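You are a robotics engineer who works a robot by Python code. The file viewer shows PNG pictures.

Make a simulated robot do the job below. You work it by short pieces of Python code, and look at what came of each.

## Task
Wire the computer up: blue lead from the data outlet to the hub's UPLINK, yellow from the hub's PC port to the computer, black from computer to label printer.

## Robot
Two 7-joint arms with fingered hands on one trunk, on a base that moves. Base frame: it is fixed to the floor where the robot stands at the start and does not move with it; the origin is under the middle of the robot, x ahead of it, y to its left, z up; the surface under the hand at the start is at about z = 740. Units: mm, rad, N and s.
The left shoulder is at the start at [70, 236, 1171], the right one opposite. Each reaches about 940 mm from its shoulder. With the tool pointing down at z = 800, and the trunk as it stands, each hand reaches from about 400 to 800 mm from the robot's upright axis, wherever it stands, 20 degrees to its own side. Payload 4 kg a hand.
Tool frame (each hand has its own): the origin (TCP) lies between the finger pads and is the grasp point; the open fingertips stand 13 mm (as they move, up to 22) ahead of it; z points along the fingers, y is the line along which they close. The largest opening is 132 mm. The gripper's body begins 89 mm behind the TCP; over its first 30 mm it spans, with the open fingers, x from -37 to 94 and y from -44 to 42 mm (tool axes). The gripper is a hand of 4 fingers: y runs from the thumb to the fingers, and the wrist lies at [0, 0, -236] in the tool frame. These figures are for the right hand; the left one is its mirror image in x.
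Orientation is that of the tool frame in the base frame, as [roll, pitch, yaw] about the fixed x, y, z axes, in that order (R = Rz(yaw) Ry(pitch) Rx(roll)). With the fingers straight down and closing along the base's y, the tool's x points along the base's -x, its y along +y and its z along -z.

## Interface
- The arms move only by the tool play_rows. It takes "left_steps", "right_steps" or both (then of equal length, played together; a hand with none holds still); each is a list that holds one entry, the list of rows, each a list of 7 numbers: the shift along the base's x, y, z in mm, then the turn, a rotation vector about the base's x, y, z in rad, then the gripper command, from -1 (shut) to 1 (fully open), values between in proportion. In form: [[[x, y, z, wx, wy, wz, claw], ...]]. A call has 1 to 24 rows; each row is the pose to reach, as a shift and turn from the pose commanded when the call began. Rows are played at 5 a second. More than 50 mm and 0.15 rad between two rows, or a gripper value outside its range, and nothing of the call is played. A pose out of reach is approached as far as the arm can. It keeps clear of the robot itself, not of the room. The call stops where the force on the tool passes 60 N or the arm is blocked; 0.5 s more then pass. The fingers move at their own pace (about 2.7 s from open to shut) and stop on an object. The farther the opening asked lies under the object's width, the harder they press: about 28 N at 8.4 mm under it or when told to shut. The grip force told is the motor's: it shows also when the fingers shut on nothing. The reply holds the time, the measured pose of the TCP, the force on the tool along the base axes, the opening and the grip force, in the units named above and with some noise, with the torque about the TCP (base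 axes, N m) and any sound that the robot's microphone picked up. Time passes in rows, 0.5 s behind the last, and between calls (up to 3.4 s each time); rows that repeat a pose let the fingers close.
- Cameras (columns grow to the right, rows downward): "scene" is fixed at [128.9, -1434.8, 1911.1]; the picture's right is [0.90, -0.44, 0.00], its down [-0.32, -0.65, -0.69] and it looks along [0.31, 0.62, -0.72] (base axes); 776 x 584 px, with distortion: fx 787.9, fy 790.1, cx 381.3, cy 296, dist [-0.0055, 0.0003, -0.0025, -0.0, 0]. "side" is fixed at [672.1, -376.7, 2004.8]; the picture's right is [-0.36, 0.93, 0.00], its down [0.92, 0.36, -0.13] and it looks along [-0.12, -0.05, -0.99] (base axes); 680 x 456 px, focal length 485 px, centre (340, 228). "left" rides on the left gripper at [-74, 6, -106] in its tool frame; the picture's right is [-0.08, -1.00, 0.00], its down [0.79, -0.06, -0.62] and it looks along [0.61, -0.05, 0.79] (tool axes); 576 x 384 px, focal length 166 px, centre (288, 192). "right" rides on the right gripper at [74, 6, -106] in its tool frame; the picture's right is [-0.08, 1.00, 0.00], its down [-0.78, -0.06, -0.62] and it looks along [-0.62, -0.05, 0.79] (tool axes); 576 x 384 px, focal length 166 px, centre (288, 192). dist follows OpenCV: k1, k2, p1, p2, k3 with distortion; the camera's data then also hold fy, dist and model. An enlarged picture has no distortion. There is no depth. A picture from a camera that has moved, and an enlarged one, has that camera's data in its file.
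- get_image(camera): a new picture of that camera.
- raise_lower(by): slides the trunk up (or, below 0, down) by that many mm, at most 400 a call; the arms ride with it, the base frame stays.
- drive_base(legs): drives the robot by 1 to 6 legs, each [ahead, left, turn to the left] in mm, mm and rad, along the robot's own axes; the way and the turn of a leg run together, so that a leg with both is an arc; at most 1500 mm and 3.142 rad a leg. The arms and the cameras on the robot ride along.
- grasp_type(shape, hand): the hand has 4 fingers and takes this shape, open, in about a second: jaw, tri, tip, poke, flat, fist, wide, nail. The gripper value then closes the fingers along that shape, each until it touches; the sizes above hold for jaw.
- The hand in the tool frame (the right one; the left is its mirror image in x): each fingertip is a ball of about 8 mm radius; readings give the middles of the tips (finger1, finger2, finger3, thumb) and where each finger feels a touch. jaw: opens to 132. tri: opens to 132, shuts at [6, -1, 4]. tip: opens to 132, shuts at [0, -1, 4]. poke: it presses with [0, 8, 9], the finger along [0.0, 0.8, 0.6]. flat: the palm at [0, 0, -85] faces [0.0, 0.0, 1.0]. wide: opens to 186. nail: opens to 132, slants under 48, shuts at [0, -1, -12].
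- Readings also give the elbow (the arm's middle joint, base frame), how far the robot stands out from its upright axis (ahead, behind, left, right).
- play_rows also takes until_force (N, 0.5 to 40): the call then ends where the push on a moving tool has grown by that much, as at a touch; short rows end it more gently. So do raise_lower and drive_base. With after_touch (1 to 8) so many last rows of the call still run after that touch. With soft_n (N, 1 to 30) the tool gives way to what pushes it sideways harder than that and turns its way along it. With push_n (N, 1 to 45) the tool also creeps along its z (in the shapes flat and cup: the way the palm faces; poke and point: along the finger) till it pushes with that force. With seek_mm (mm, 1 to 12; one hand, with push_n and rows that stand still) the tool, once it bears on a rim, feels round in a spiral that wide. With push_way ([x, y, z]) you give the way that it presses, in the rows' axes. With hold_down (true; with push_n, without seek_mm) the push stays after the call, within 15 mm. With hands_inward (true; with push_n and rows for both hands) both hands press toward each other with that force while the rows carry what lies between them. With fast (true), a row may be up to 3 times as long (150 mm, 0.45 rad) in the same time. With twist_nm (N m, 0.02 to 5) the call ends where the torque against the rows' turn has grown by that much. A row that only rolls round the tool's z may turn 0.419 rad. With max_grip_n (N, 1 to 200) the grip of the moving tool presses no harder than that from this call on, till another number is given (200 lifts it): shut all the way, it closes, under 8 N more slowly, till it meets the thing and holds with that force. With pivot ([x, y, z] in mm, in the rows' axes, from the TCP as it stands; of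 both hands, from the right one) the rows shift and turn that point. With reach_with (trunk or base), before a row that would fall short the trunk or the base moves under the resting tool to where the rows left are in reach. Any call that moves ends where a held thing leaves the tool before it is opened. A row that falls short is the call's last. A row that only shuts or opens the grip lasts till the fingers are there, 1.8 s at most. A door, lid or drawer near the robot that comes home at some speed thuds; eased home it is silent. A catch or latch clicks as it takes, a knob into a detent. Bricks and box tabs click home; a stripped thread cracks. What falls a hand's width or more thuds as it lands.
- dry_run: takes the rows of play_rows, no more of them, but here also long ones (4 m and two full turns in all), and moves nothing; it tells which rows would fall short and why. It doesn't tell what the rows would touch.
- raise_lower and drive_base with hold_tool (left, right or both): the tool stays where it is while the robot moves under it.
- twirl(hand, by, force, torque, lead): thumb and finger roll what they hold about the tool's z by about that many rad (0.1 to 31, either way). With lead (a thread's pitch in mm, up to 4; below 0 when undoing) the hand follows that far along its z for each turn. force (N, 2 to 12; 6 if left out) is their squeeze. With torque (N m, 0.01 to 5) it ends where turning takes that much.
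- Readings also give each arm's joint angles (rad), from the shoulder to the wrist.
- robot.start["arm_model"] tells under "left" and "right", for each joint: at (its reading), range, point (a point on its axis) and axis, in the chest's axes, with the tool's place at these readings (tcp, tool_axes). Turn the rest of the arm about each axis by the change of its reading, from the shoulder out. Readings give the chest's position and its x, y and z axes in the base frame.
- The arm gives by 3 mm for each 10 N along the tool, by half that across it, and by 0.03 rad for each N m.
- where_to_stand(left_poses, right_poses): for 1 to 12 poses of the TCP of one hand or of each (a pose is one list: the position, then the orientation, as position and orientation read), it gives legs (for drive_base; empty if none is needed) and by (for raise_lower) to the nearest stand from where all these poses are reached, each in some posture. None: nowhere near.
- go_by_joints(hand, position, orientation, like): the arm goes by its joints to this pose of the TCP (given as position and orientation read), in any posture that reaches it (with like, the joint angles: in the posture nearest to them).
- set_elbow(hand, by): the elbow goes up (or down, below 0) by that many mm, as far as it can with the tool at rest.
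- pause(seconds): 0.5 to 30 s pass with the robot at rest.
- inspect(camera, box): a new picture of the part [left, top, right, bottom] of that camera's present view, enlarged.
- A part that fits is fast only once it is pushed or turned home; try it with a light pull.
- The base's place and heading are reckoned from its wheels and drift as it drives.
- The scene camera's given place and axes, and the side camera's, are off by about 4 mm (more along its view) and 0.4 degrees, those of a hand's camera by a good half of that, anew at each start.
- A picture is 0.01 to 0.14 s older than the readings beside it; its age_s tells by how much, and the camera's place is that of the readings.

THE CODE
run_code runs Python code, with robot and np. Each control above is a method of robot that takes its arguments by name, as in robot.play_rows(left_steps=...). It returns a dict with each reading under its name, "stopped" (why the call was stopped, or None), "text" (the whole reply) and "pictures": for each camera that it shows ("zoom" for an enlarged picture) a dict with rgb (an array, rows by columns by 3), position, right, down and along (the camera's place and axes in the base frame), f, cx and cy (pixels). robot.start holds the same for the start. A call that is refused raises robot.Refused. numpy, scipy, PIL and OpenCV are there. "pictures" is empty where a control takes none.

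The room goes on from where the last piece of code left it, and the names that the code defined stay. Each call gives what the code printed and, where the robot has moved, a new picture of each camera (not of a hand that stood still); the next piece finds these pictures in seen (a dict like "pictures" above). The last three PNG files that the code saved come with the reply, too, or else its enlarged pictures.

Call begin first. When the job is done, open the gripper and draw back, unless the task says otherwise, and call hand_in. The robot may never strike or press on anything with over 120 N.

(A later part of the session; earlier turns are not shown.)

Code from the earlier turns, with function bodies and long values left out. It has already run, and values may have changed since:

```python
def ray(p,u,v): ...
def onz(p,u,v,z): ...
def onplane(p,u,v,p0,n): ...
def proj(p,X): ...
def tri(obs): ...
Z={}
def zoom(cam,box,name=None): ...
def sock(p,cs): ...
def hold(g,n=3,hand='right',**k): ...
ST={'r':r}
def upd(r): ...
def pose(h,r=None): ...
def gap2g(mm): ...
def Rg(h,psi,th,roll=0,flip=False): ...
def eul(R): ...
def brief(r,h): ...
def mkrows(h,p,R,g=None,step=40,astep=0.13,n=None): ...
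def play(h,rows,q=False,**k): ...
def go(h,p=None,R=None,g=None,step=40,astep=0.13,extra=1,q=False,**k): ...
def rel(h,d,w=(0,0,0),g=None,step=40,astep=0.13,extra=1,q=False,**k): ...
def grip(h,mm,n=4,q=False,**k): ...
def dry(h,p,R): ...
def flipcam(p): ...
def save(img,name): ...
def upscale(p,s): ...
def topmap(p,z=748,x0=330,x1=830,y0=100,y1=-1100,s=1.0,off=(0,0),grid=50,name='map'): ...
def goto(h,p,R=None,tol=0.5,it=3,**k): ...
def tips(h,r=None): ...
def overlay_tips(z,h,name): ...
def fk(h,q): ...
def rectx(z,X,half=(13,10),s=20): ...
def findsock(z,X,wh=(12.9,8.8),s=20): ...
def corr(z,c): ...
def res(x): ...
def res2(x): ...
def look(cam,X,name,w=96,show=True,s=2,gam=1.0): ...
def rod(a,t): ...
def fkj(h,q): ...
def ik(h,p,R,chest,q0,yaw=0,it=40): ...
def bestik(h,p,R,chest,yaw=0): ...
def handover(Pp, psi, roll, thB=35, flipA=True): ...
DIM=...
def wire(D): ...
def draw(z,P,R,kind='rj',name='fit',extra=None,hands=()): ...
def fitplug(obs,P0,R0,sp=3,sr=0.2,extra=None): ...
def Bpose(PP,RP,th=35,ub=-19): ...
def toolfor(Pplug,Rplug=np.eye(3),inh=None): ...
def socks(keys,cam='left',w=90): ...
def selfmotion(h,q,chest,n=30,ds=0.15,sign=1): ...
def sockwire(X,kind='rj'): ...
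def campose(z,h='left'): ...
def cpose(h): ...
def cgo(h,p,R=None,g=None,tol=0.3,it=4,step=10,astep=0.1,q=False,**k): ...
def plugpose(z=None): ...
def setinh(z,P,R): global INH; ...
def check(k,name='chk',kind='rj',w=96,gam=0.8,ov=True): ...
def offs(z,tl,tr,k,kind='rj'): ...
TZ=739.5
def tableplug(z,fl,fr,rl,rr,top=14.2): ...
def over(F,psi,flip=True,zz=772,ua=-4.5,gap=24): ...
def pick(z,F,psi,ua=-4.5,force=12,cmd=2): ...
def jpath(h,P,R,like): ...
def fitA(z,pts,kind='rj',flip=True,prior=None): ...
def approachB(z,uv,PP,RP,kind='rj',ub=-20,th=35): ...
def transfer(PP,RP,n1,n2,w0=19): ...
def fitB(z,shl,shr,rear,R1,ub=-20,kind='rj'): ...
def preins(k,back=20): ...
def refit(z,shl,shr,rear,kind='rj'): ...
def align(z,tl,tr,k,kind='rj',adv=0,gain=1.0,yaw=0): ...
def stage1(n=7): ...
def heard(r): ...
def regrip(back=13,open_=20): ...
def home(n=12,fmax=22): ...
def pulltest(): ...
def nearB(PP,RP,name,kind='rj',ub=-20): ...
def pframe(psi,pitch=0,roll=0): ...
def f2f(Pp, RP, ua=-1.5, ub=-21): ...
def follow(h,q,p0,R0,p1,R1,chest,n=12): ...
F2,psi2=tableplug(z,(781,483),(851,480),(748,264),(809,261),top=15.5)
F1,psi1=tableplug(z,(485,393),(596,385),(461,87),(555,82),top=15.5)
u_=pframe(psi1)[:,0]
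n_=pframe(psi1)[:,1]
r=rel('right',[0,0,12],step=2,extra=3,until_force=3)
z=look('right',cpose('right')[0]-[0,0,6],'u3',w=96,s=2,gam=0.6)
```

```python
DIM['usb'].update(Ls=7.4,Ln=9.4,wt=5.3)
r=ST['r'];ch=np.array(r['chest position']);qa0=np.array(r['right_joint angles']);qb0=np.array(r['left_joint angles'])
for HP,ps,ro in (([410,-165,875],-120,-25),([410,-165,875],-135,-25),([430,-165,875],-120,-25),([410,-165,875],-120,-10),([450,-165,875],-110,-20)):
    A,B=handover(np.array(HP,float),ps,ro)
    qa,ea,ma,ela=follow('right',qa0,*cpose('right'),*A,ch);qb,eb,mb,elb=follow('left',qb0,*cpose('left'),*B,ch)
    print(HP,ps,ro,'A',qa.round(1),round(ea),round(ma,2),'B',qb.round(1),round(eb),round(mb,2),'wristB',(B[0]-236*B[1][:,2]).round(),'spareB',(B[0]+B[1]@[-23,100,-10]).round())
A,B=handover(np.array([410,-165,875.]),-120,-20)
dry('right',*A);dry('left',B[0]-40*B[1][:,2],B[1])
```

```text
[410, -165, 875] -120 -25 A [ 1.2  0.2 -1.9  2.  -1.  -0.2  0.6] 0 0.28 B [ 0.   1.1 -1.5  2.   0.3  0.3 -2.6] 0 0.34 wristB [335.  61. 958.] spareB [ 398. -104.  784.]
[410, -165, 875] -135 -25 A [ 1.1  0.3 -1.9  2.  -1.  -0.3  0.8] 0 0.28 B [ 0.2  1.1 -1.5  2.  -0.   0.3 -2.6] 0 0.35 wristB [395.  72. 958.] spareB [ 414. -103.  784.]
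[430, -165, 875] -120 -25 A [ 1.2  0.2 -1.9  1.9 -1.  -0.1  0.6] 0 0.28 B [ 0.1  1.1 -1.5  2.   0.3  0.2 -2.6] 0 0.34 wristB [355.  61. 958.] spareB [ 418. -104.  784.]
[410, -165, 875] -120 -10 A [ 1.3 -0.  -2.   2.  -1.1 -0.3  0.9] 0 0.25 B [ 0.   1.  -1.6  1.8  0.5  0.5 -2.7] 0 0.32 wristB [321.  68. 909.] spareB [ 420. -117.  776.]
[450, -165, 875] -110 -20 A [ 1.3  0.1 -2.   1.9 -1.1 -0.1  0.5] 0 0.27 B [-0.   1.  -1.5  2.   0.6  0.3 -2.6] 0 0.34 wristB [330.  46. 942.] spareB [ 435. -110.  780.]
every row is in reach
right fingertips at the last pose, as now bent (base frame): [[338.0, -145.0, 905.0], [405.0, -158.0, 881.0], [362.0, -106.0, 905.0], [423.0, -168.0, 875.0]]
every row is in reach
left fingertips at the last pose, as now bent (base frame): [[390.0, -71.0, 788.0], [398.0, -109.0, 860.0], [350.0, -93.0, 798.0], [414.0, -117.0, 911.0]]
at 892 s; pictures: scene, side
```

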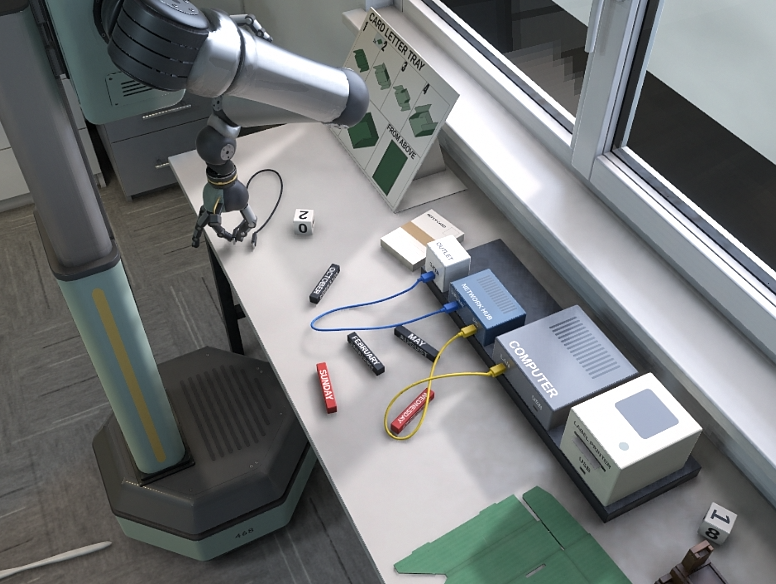

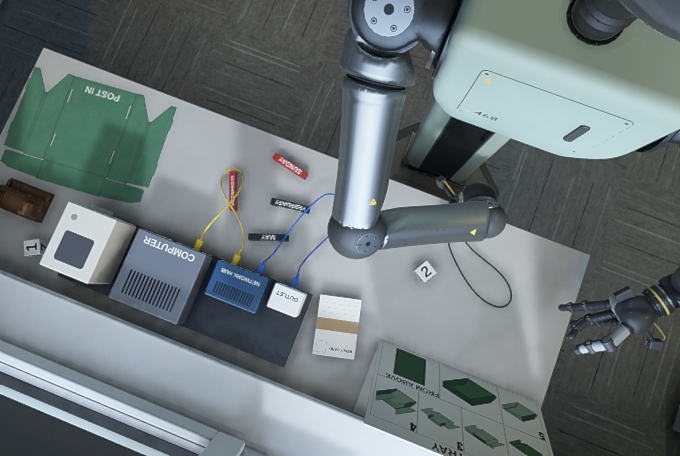

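```python
A,B=handover(np.array([370.,-140,862.]),-132,-22)
dry('right',*A);dry('left',B[0]-40*B[1][:,2],B[1]);dry('left',B[0]+[-50,90,0],B[1])
r=rel('right',[-8,8,40],step=4,until_force=3,q=True)
z=look('right',F2,'u4',w=160,s=1,gam=0.6)
```

```text
every row is in reach
right fingertips at the last pose, as now bent (base frame): [[305.0, -107.0, 895.0], [367.0, -132.0, 868.0], [336.0, -73.0, 894.0], [382.0, -146.0, 862.0]]
every row is in reach
left fingertips at the last pose, as now bent (base frame): [[368.0, -41.0, 778.0], [370.0, -82.0, 848.0], [325.0, -55.0, 788.0], [385.0, -95.0, 898.0]]
every row is in reach
left fingertips at the last pose, as now bent (base frame): [[325.0, 11.0, 766.0], [327.0, -30.0, 836.0], [282.0, -3.0, 776.0], [342.0, -42.0, 886.0]]
at 895 s; pictures: scene, right, side, v159_u4.png
```

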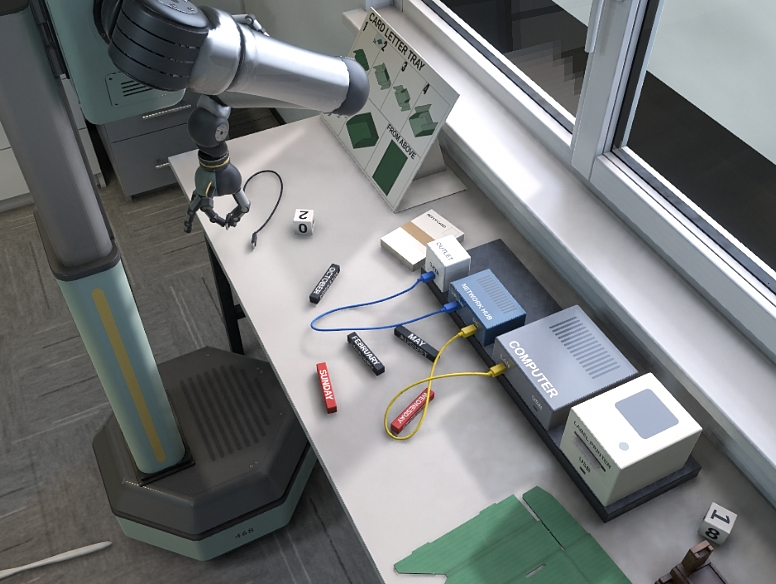

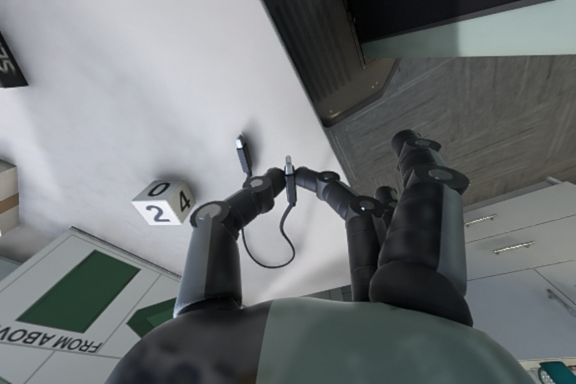

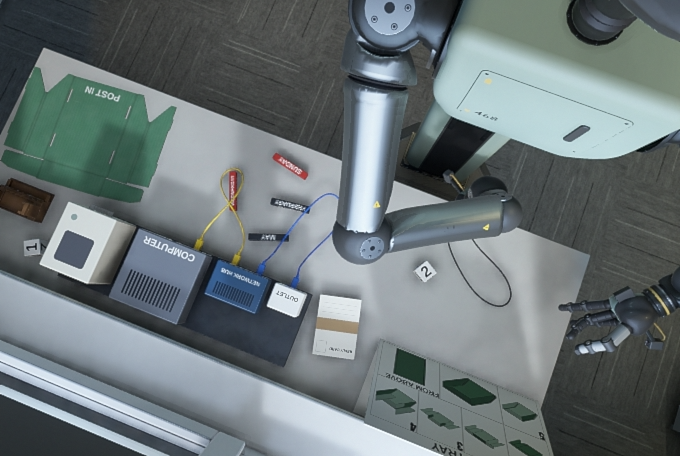

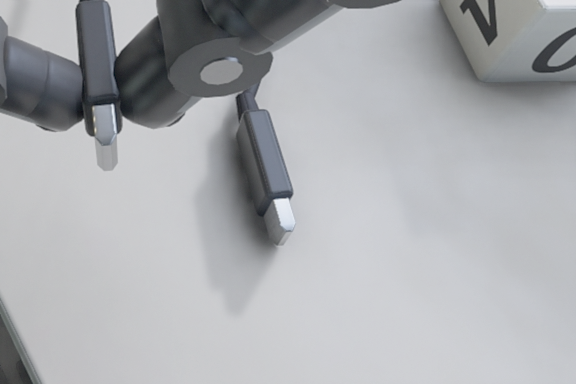

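```python
A,B=handover(np.array([370.,-140,858.]),-132,-28)
r=go('right',*A,step=5,astep=0.04,until_force=3,extra=2);print(r.get('right_touch'))
pre=B[0]-70*B[1][:,2]+[-30,0,15]
r=go('left',pre+[0,60,60],B[1],step=30,until_force=5,q=True)
r=go('left',pre,B[1],g=gap2g(36),step=12,until_force=4,extra=4);print(r['left_joint angles'])
p,R=cpose('right')
z=look('right',p+6*R[:,2],'u5',w=96,s=2,gam=0.6)
z=look('scene',F2,'sc',w=130,s=1,gam=0.7)
```

```text
right p [ 377.4 -141.3  865.9] z [-0.35   0.313 -0.883] F [-0.08, 0.44, 0.47] T [0.02, -0.01, -0.03] gap 6.2 gf 12.8 stop None
[None, [0.2, 3.3, 3.7], None, [-0.4, -4.9, 3.4]]
left p [341.3 -58.9 900.2] z [ 0.154 -0.911 -0.384] F [-0.17, 1.49, 1.23] T [-0.11, -0.03, 0.01] gap 35.8 gf 0.0 stop None
[0.503, 1.377, -2.112, 2.07, 0.284, 0.485, -2.635]
at 915 s; pictures: scene, right, left, side, v160_u5.png, v161_sc.png
```

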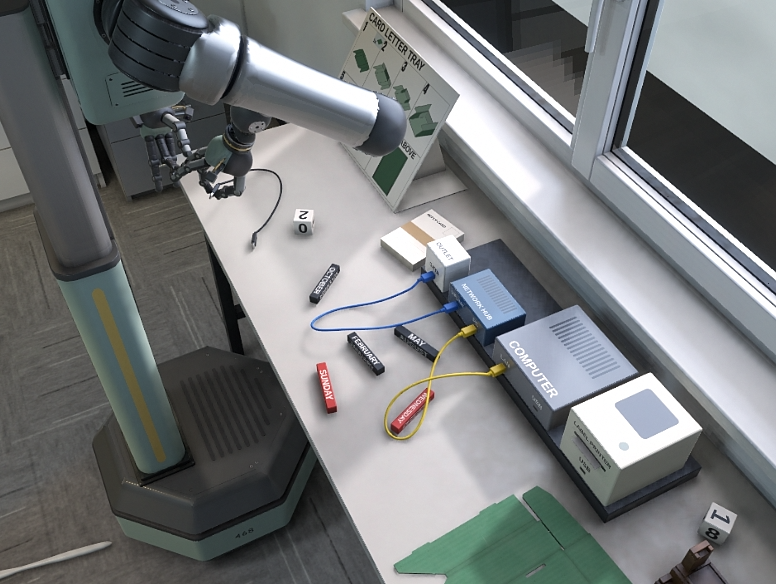

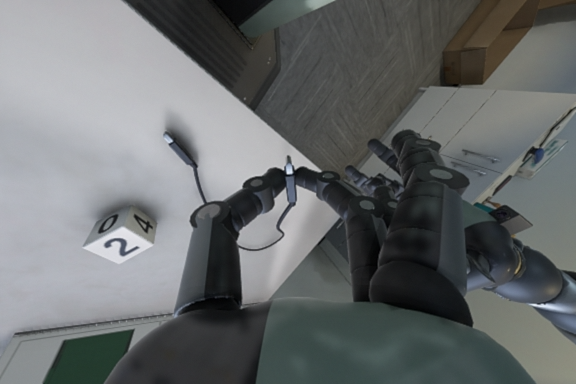

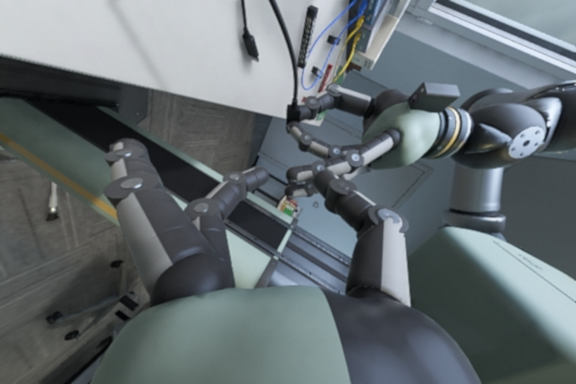

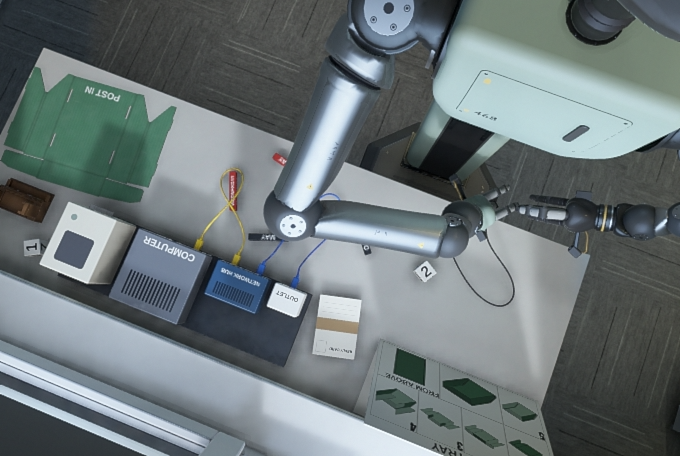

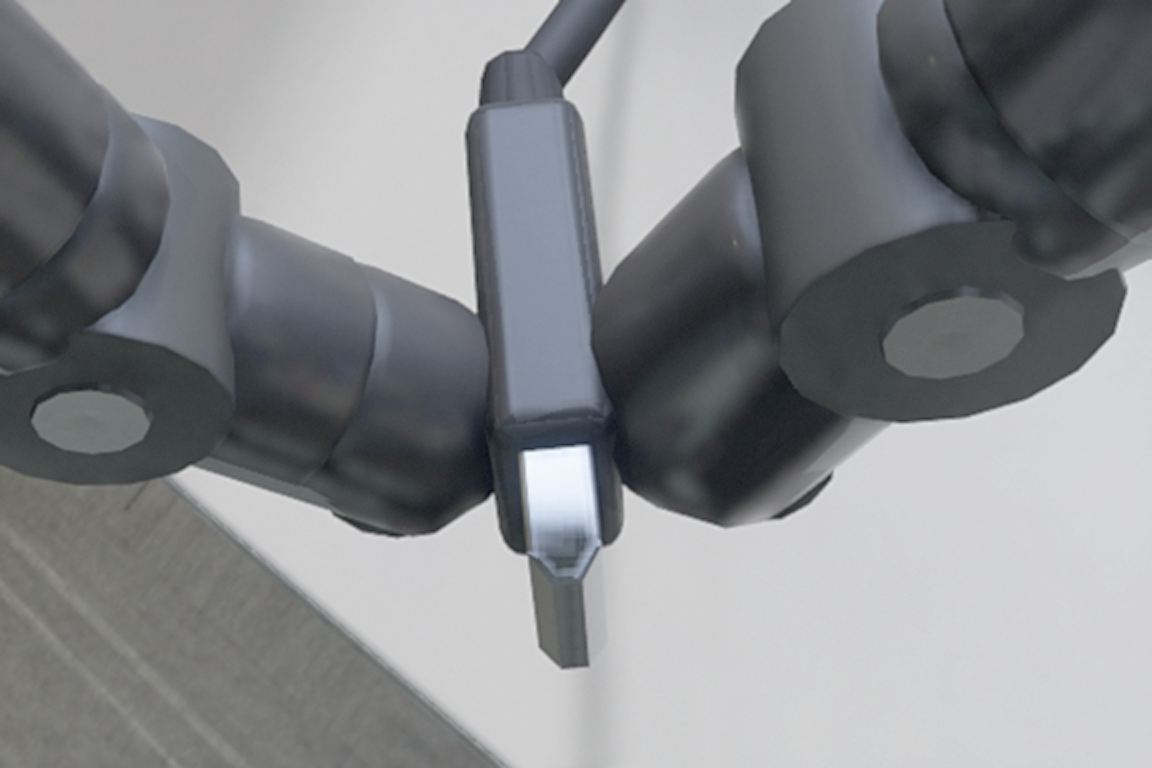

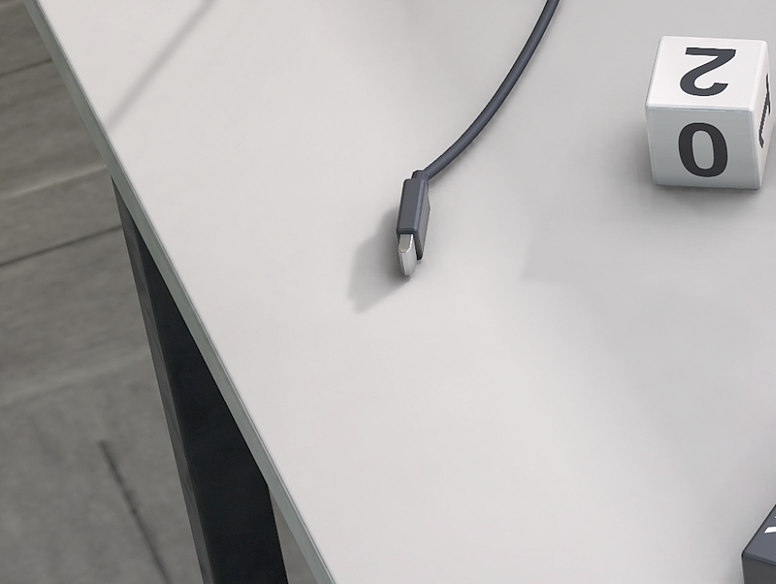

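```python
print(ST['r'].get('left_touch'),ST['r'].get('right_touch'))
uu=pframe(-132)[:,0]
r=rel('left',-25*uu+[0,8,3],step=5,extra=3);print(r.get('left_touch'),r.get('right_touch'))
PP,RP=fitA(Z['u5'],dict(rootL=(521,451),rootR=(592,446),shL=(529,553),shR=(601,546),tipL=(553,582),tipR=(582,580),btipL=(561,669),btipR=(588,667),rearL=(472,107),rearR=(575,101)),'usb')
draw(Z['u5'],PP,RP,kind='usb',hands=['right'])
print(PP,RP.round(2));print('A tips',[ (RP.T@(x-PP)).round(1) for x in tips('right',ST['r'])]);print('B tips',[ (RP.T@(x-PP)).round(1) for x in tips('left',ST['r'])])
```

```text
[None, None, None, [2.1, -30.9, 14.8]] [None, [0.4, 2.9, 4.2], [-28.2, 78.0, -22.9], [-0.2, -5.2, 3.5]]
left p [358.9 -32.7 903.2] z [ 0.153 -0.91  -0.385] F [-0.05, 0.21, -0.14] T [0.03, 0.05, -0.02] gap 35.8 gf 0.1 stop None
None [None, [0.6, 2.6, 4.0], None, [0.4, -4.9, 2.6]]
fit rms mm 0.10600000000000001 shift [ 1.375  0.26  -0.31 ] turn deg [ 2.085 -0.344  1.407]
[ 370.215 -143.482  859.069] [[-0.66  0.34 -0.66]
 [-0.75 -0.27  0.61]
 [ 0.03  0.9   0.44]]
A tips [array([16.7,  5.9, 77.9]), array([-6.5,  2.9,  8.7]), array([-29.3,   7.6,  76. ]), array([ -6.3,   5.3, -12.2])]
B tips [array([-102.3,  -96.2,   95.1]), array([-72.7, -20.3,  90.6]), array([-62.6, -94.4, 118.8]), array([-71.6,  33.3,  90.5])]
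at 917 s; pictures: scene, left, side, v162_fit.png
```

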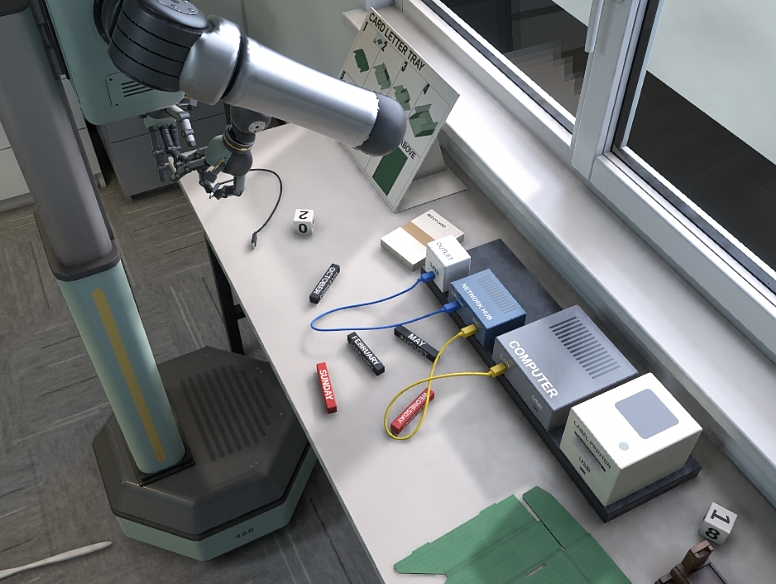

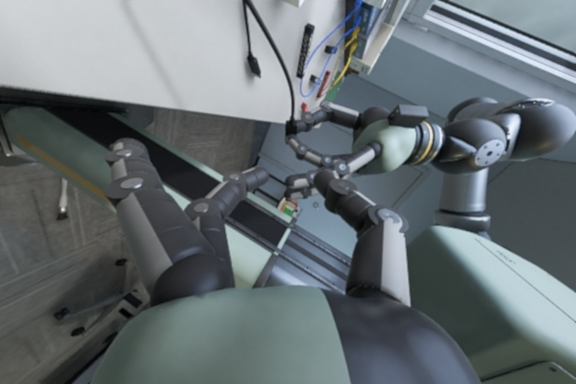

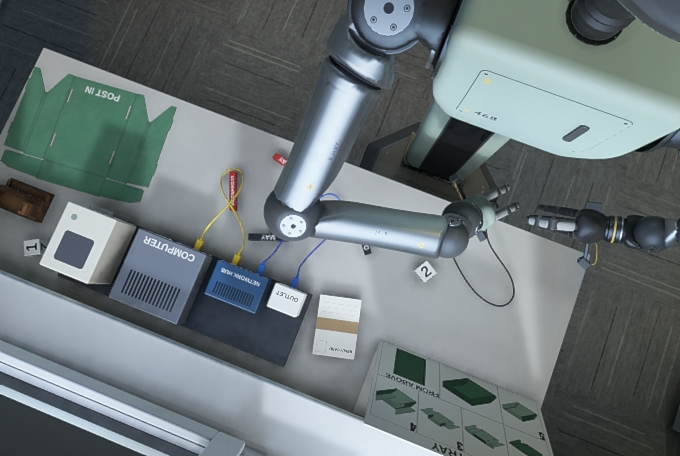

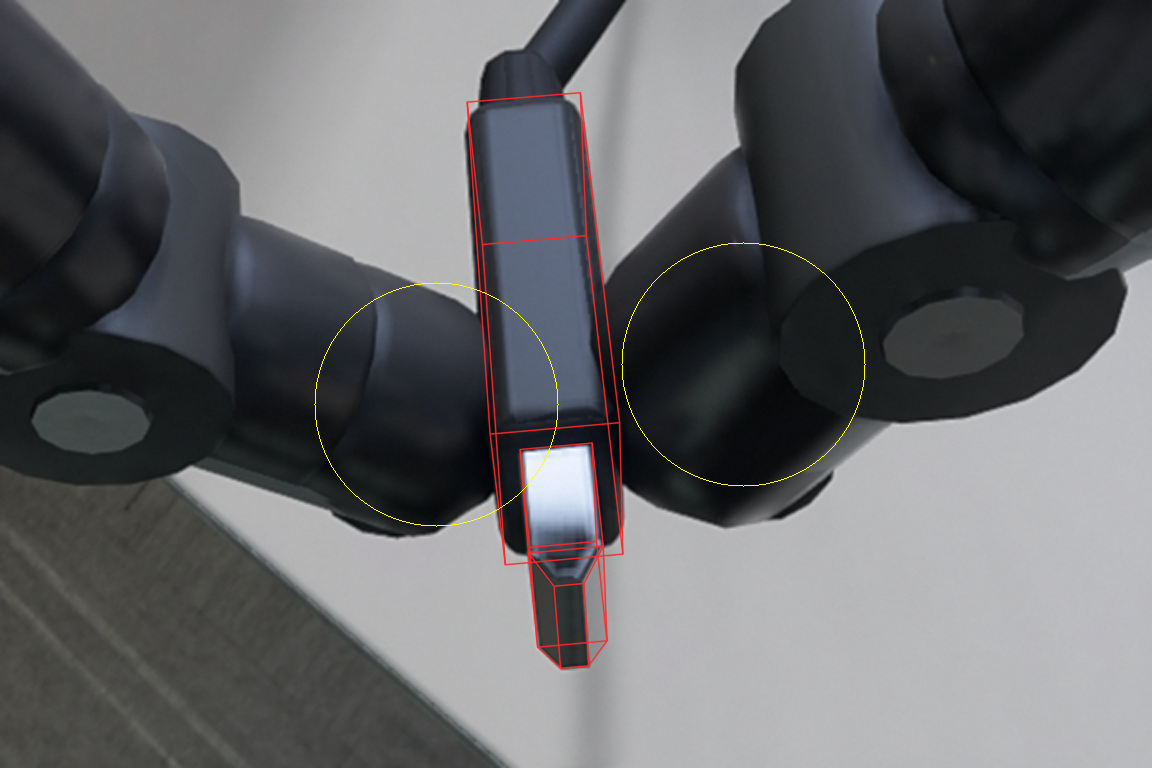

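```python
nearB(PP,RP,'u6','usb',ub=-22)
print(ST['r'].get('left_touch'),ST['r'].get('right_touch'))
z=Z['u6'];save(255*(z['rgb']/255.)**0.55,'raw')
```

```text
left p [ 384.3 -105.3  867.7] z [ 0.161 -0.926 -0.341] F [0.29, 0.13, -0.01] T [-0.05, 0.02, -0.03] gap 35.8 gf 0.0 stop None
rear centre px [551.696 509.604]
None [None, [-0.2, 3.2, 4.1], None, [0.4, -5.2, 3.6]]
at 922 s; pictures: scene, left, side, v163_fit.png, v164_raw.png
```

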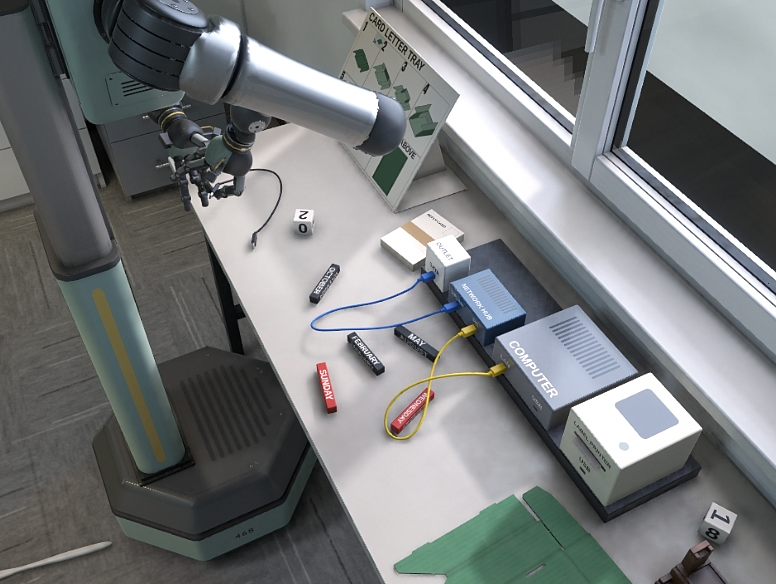

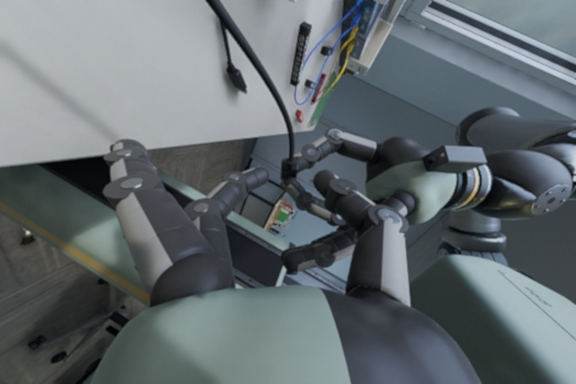

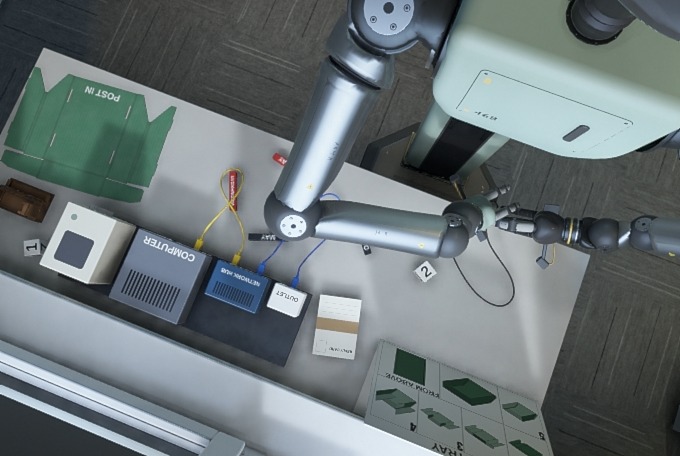

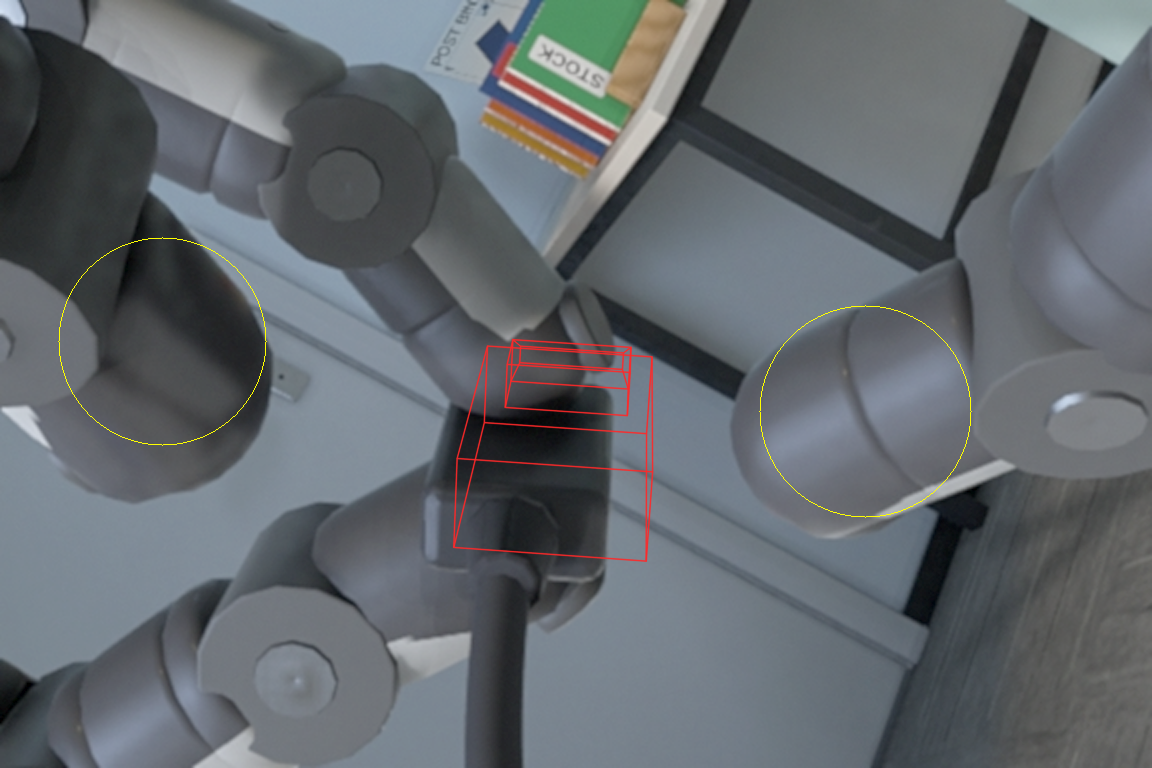

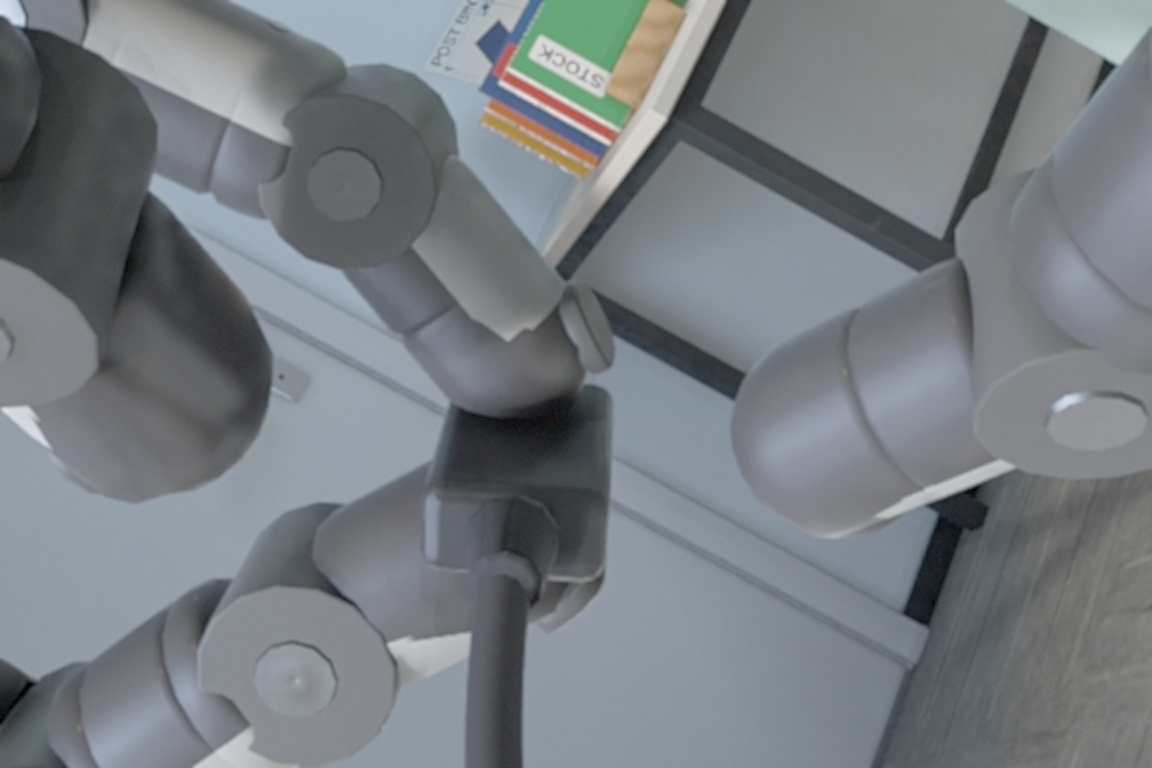

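```python
PPl=approachB(Z['u6'],(514,534),PP,RP,'usb',ub=-22)
r=grip('left',21,n=5);print(r.get('left_touch'),r.get('right_touch'))
z=look('left',PPl,'u7',w=110,gam=0.55)
z=look('right',PP-10*RP[:,0],'u8',w=110,s=2,gam=0.55)
```

```text
shift uwt [-0.     3.018 -2.447]
left p [ 385.4 -125.1  863.1] z [ 0.161 -0.926 -0.341] F [-0.06, 0.04, 0.26] T [-0.01, -0.02, -0.03] gap 35.8 gf 0.0 stop None
None
left p [ 385.5 -125.   863.1] z [ 0.161 -0.926 -0.341] F [-0.08, -0.05, -0.3] T [0.01, 0.0, 0.01] gap 21.4 gf 0.1 stop None
None [None, [-1.2, 2.6, 4.4], None, [0.0, -5.3, 2.3]]
at 926 s; pictures: scene, left, side, v165_u7.png, v166_u8.png
```

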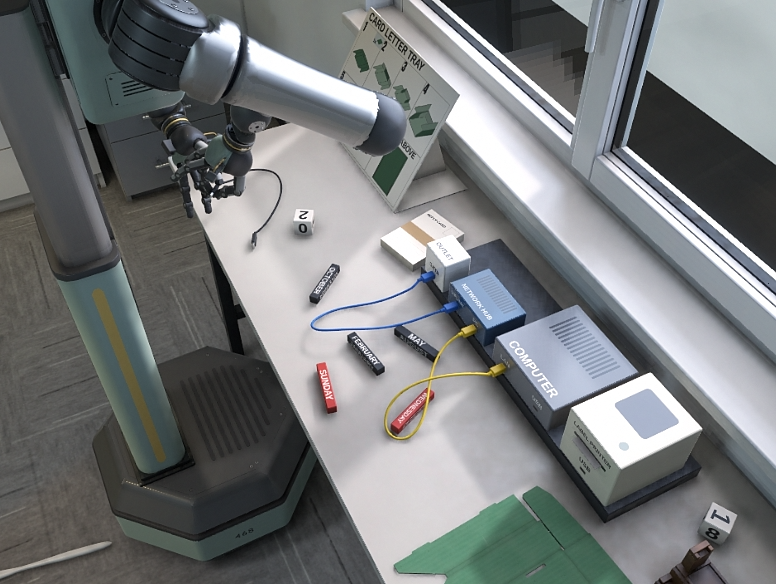

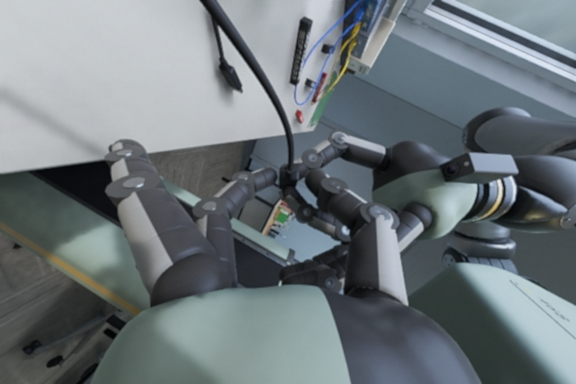

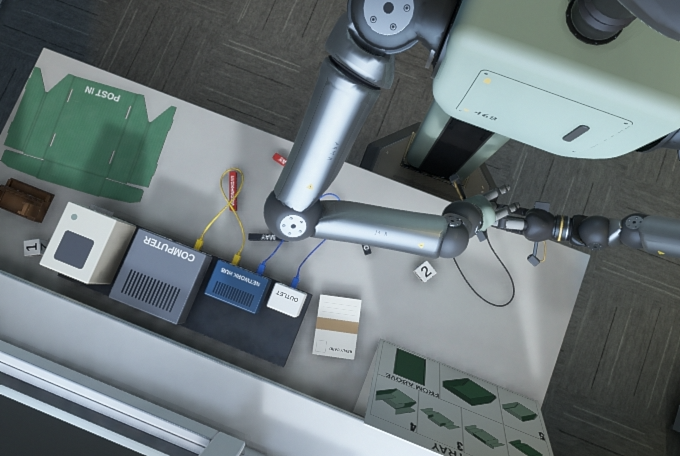

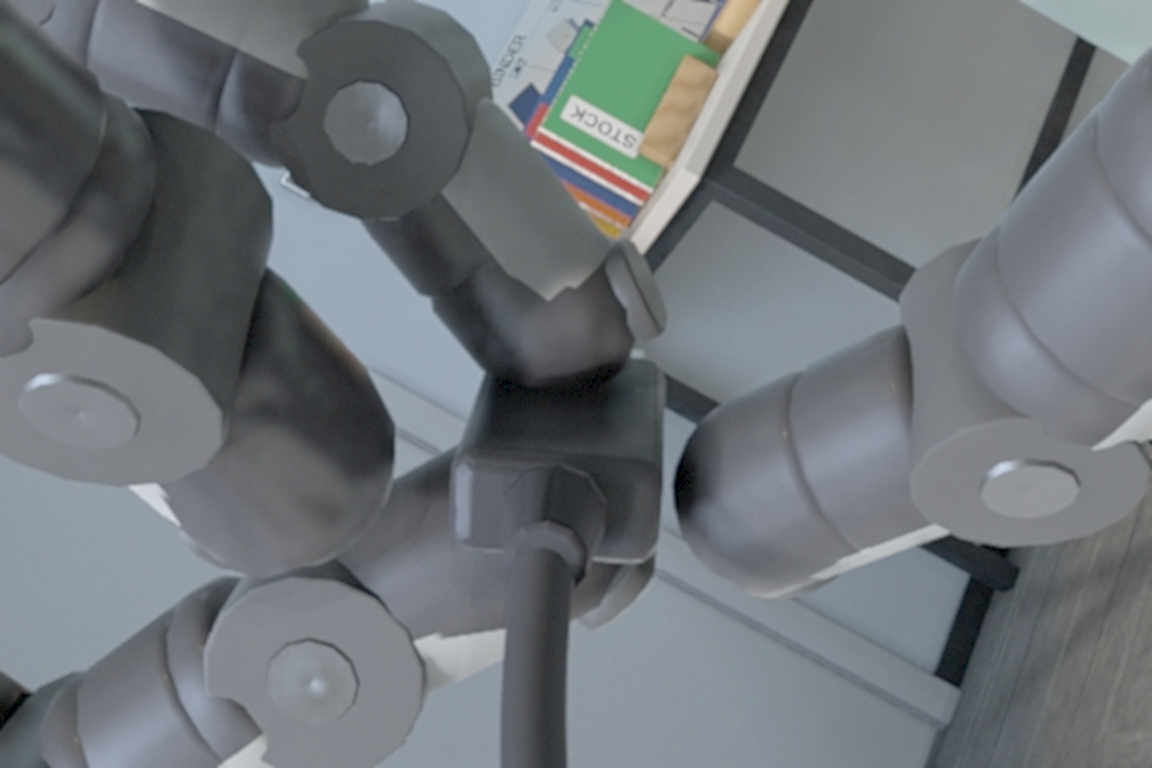

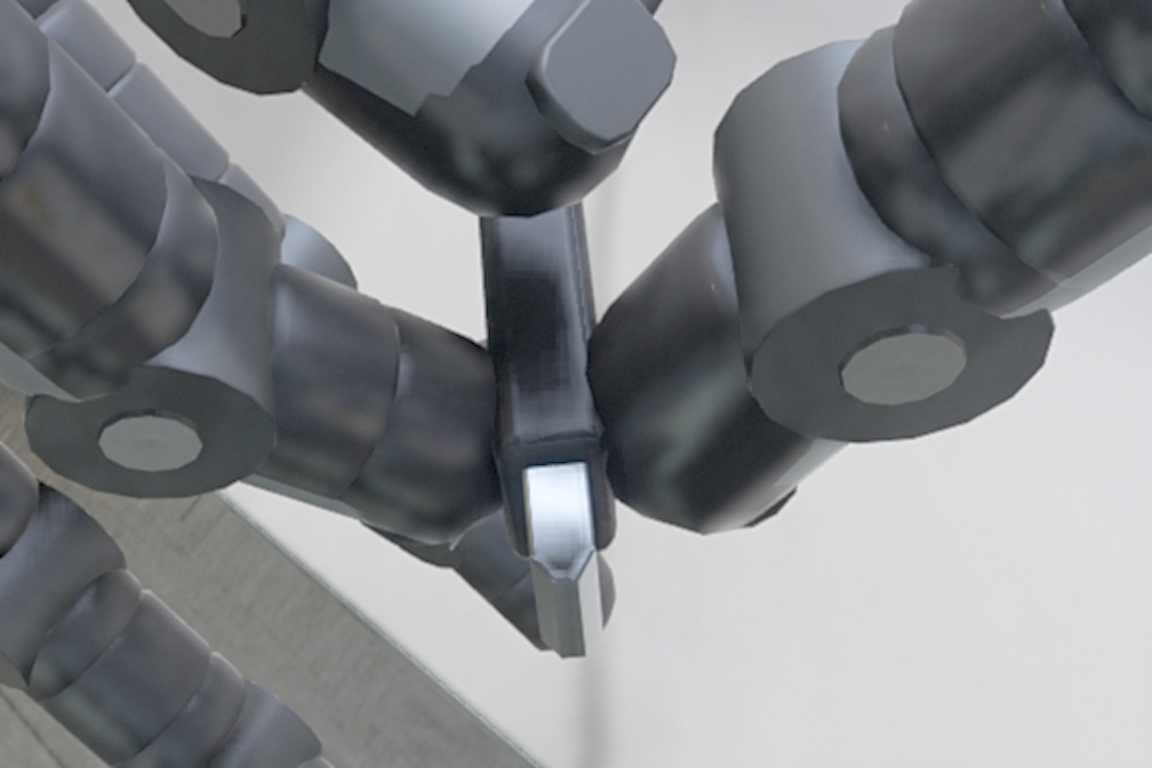

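```python
z=Z['u8']
P8,R8=fitA(z,dict(rootL=(525,468),rootR=(587,463),shL=(531,558),shR=(595,551),tipL=(553,581),tipR=(578,579),btipL=(560,658),btipR=(585,656)),'usb',prior=(PP,RP))
X=onplane(z,518,82,P8+21.7*R8[:,1],R8[:,1]);print('thumb ball',R8.T@(X-P8))
print('by readings',[ (R8.T@(x-P8)).round(1) for x in tips('left',ST['r'])])
```

```text
fit rms mm 0.094 shift [-0.628 -0.725  0.319] turn deg [ 0.649 -0.623  1.586]
thumb ball [-23.518  21.7     0.381]
by readings [array([-51.4, -96.6,   1.1]), array([-20.8, -13.7,  -0.6]), array([-13. , -97.6,  26.5]), array([-20. ,  25.9,  -0.9])]
at 926 s; pictures: none, as the robot has not moved
```

```python
r=rel('left',RP@np.array([1.0,-1.6,0]),step=0.8,extra=3,until_force=3)
transfer(PP,RP,'u9','u10',w0=20)
for n in ('u9','u10'): save(255*(Z[n]['rgb']/255.)**0.55,n+'g')
z=look('scene',F2,'sc',w=130,s=1,gam=0.7)
print(ST['r']['left_grasp_force'],ST['r']['left_fingertips'])
```

```text
left p [ 384.2 -123.1  859.7] z [ 0.161 -0.926 -0.341] F [0.01, -0.02, 0.04] T [0.01, 0.02, 0.02] gap 21.4 gf 0.2 stop None
left p [ 384.3 -123.2  859.7] z [ 0.161 -0.926 -0.342] F [0.2, -0.32, 0.24] T [0.01, -0.01, -0.02] gap 12.0 gf 7.8 stop None
[None, [-0.2, 7.7, 4.7], None, [0.0, -8.0, 3.7]] [-0.29, 0.43, -0.5]
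right p [ 377.4 -141.5  865.7] z [-0.35   0.313 -0.883] F [-0.06, 0.25, 0.05] T [0.01, 0.01, 0.0] gap 25.7 gf 0.1 stop None
[None, [-0.7, 7.7, 3.8], None, [0.3, -8.1, 3.1]] 11.5 None
22.1 [[-21.7, 77.9, 4.0], [0.4, 12.9, 4.6], [22.3, 77.9, 3.4], [0.6, -14.1, 2.9]]
at 936 s; pictures: scene, right, left, side, v169_u9g.png, v170_u10g.png, v171_sc.png
```

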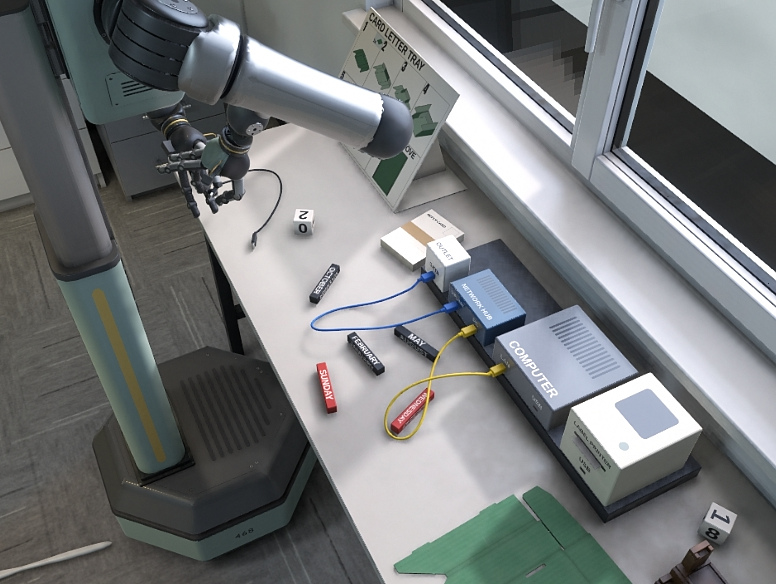

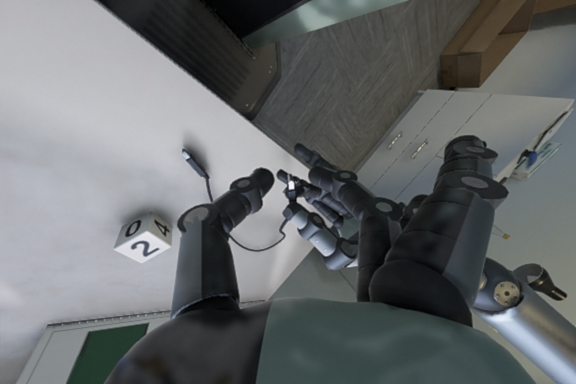

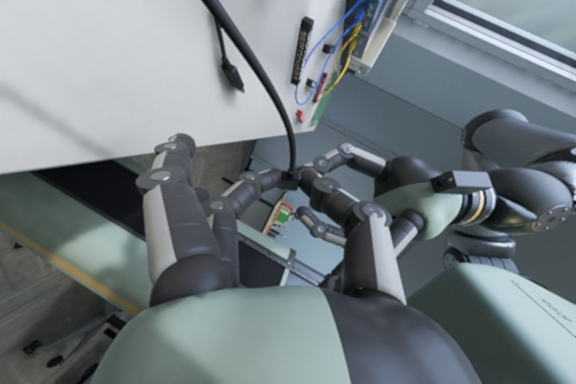

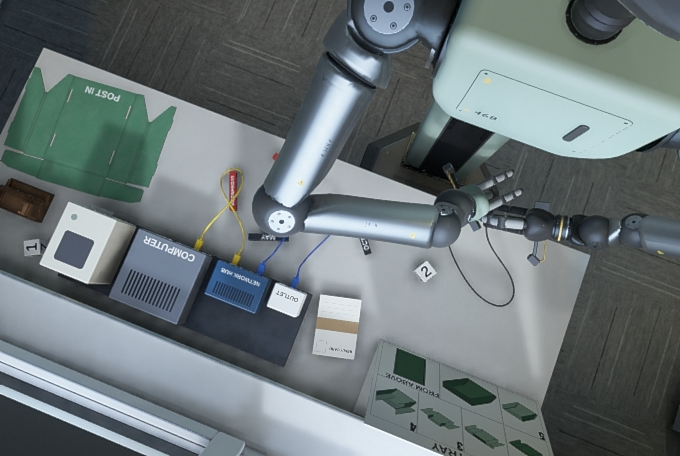

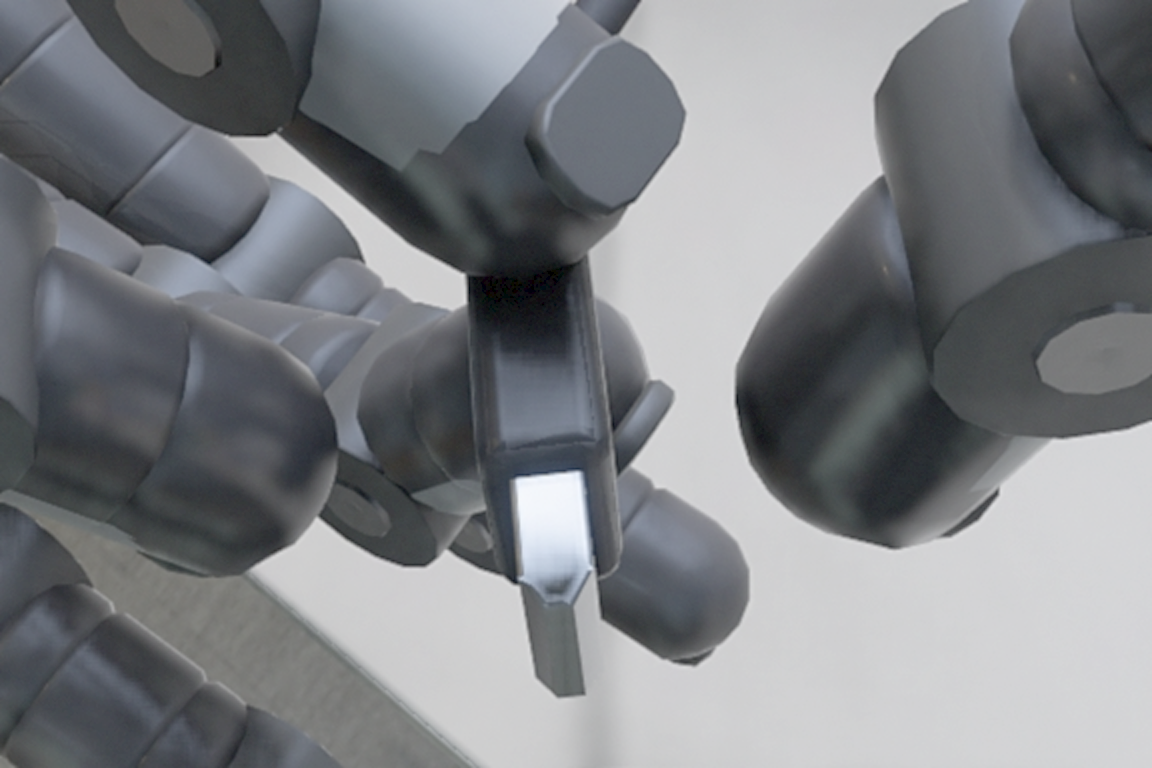

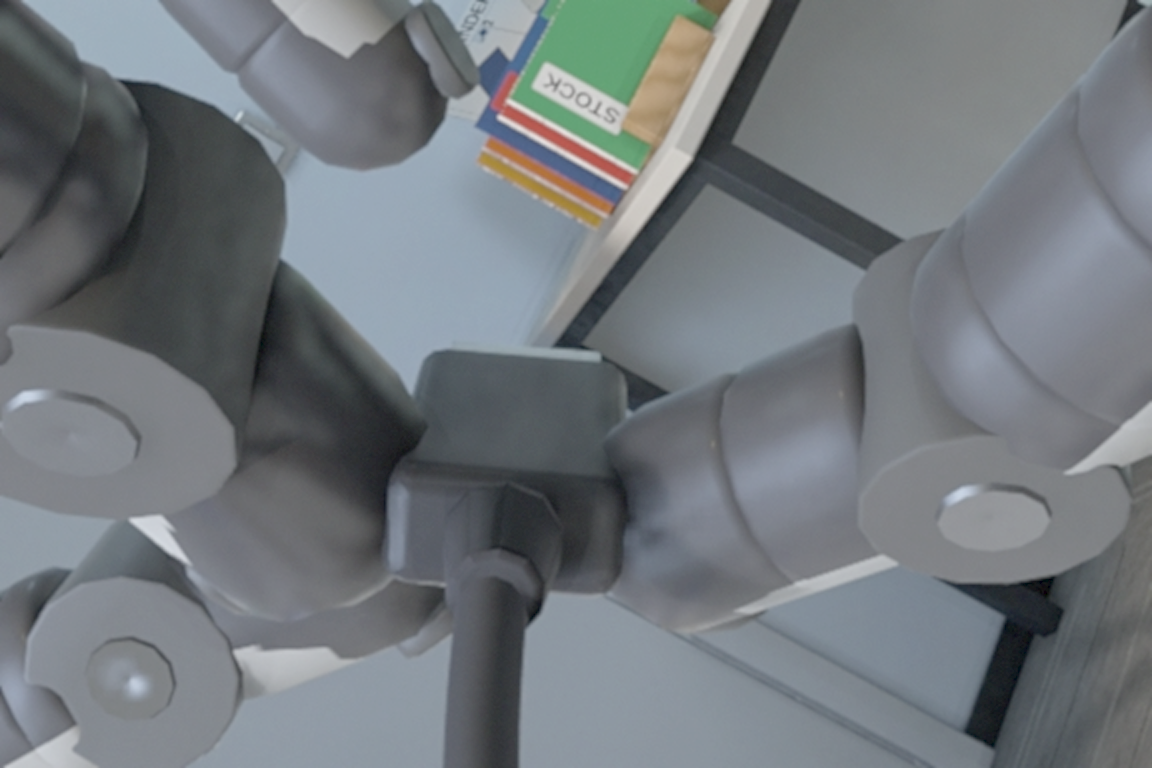

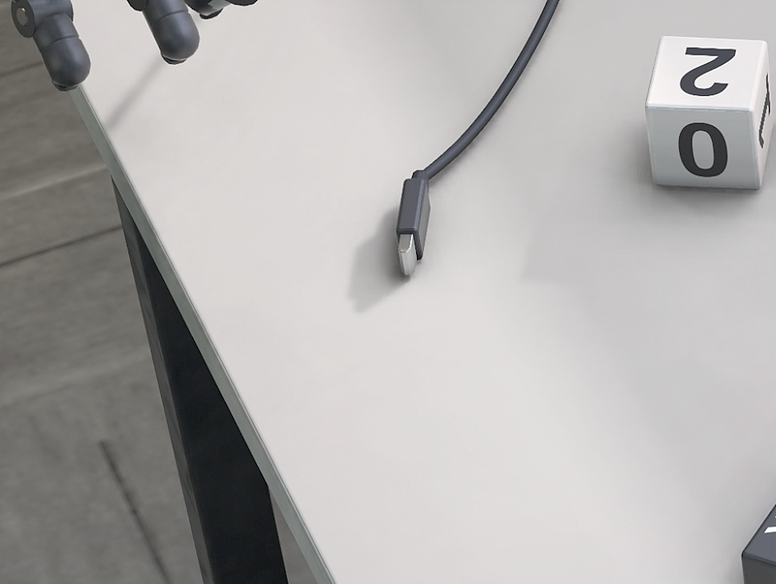

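```python
P1,R1=fitA(Z['u9'],dict(rootL=(513,477),rootR=(583,471),shL=(521,577),shR=(592,569),tipL=(545,606),tipR=(573,604),btipL=(556,697),btipR=(585,695)),'usb',prior=(P8,R8))
P2,R2=fitB(Z['u10'],(453,344),(601,352),(505,528),R1,ub=-22,kind='usb')
z2=dict(Z['u10']);z2['rgb']=(255*(z2['rgb']/255.)**0.6).astype(np.uint8);draw(z2,P2,R2,kind='usb',hands=['left'])
r=rel('right',25*RP[:,0]+5*RP[:,1],step=8,until_force=4,q=True)
p,R=cpose('left')
r=rel('left',[-40,65,-5],[0,0,-0.25],step=4,until_force=3,extra=2);print(r.get('left_touch'))
r=go('right',[415,-225,840],Rg('right',62.4,0),step=10,astep=0.08,until_force=3,extra=2)
z=look('right',F2,'u11',w=110,s=2,gam=0.6)
```

```text
fit rms mm 0.057999999999999996 shift [-0.011 -0.508  0.284] turn deg [0.881 0.133 1.8  ]
fit rms mm 0.09000000000000001 shift [ 0.052  0.6   -1.784] turn deg [-0.198  1.918 -1.497]
INH [17.055 -1.927 18.173] 36.7
left p [343.4 -60.1 856.6] z [-0.071 -0.938 -0.338] F [0.16, 0.02, 0.03] T [0.01, -0.04, -0.01] gap 11.5 gf 22.3 stop None
[None, [-0.9, 7.8, 4.7], None, [0.7, -8.1, 2.8]]
right p [ 415.  -224.4  839.7] z [-0.005  0.004 -1.   ] F [-0.11, -0.23, 0.0] T [-0.02, 0.01, -0.01] gap 25.7 gf 0.0 stop None
at 946 s; pictures: scene, right, left, side, v172_fit.png, v173_u11.png
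```

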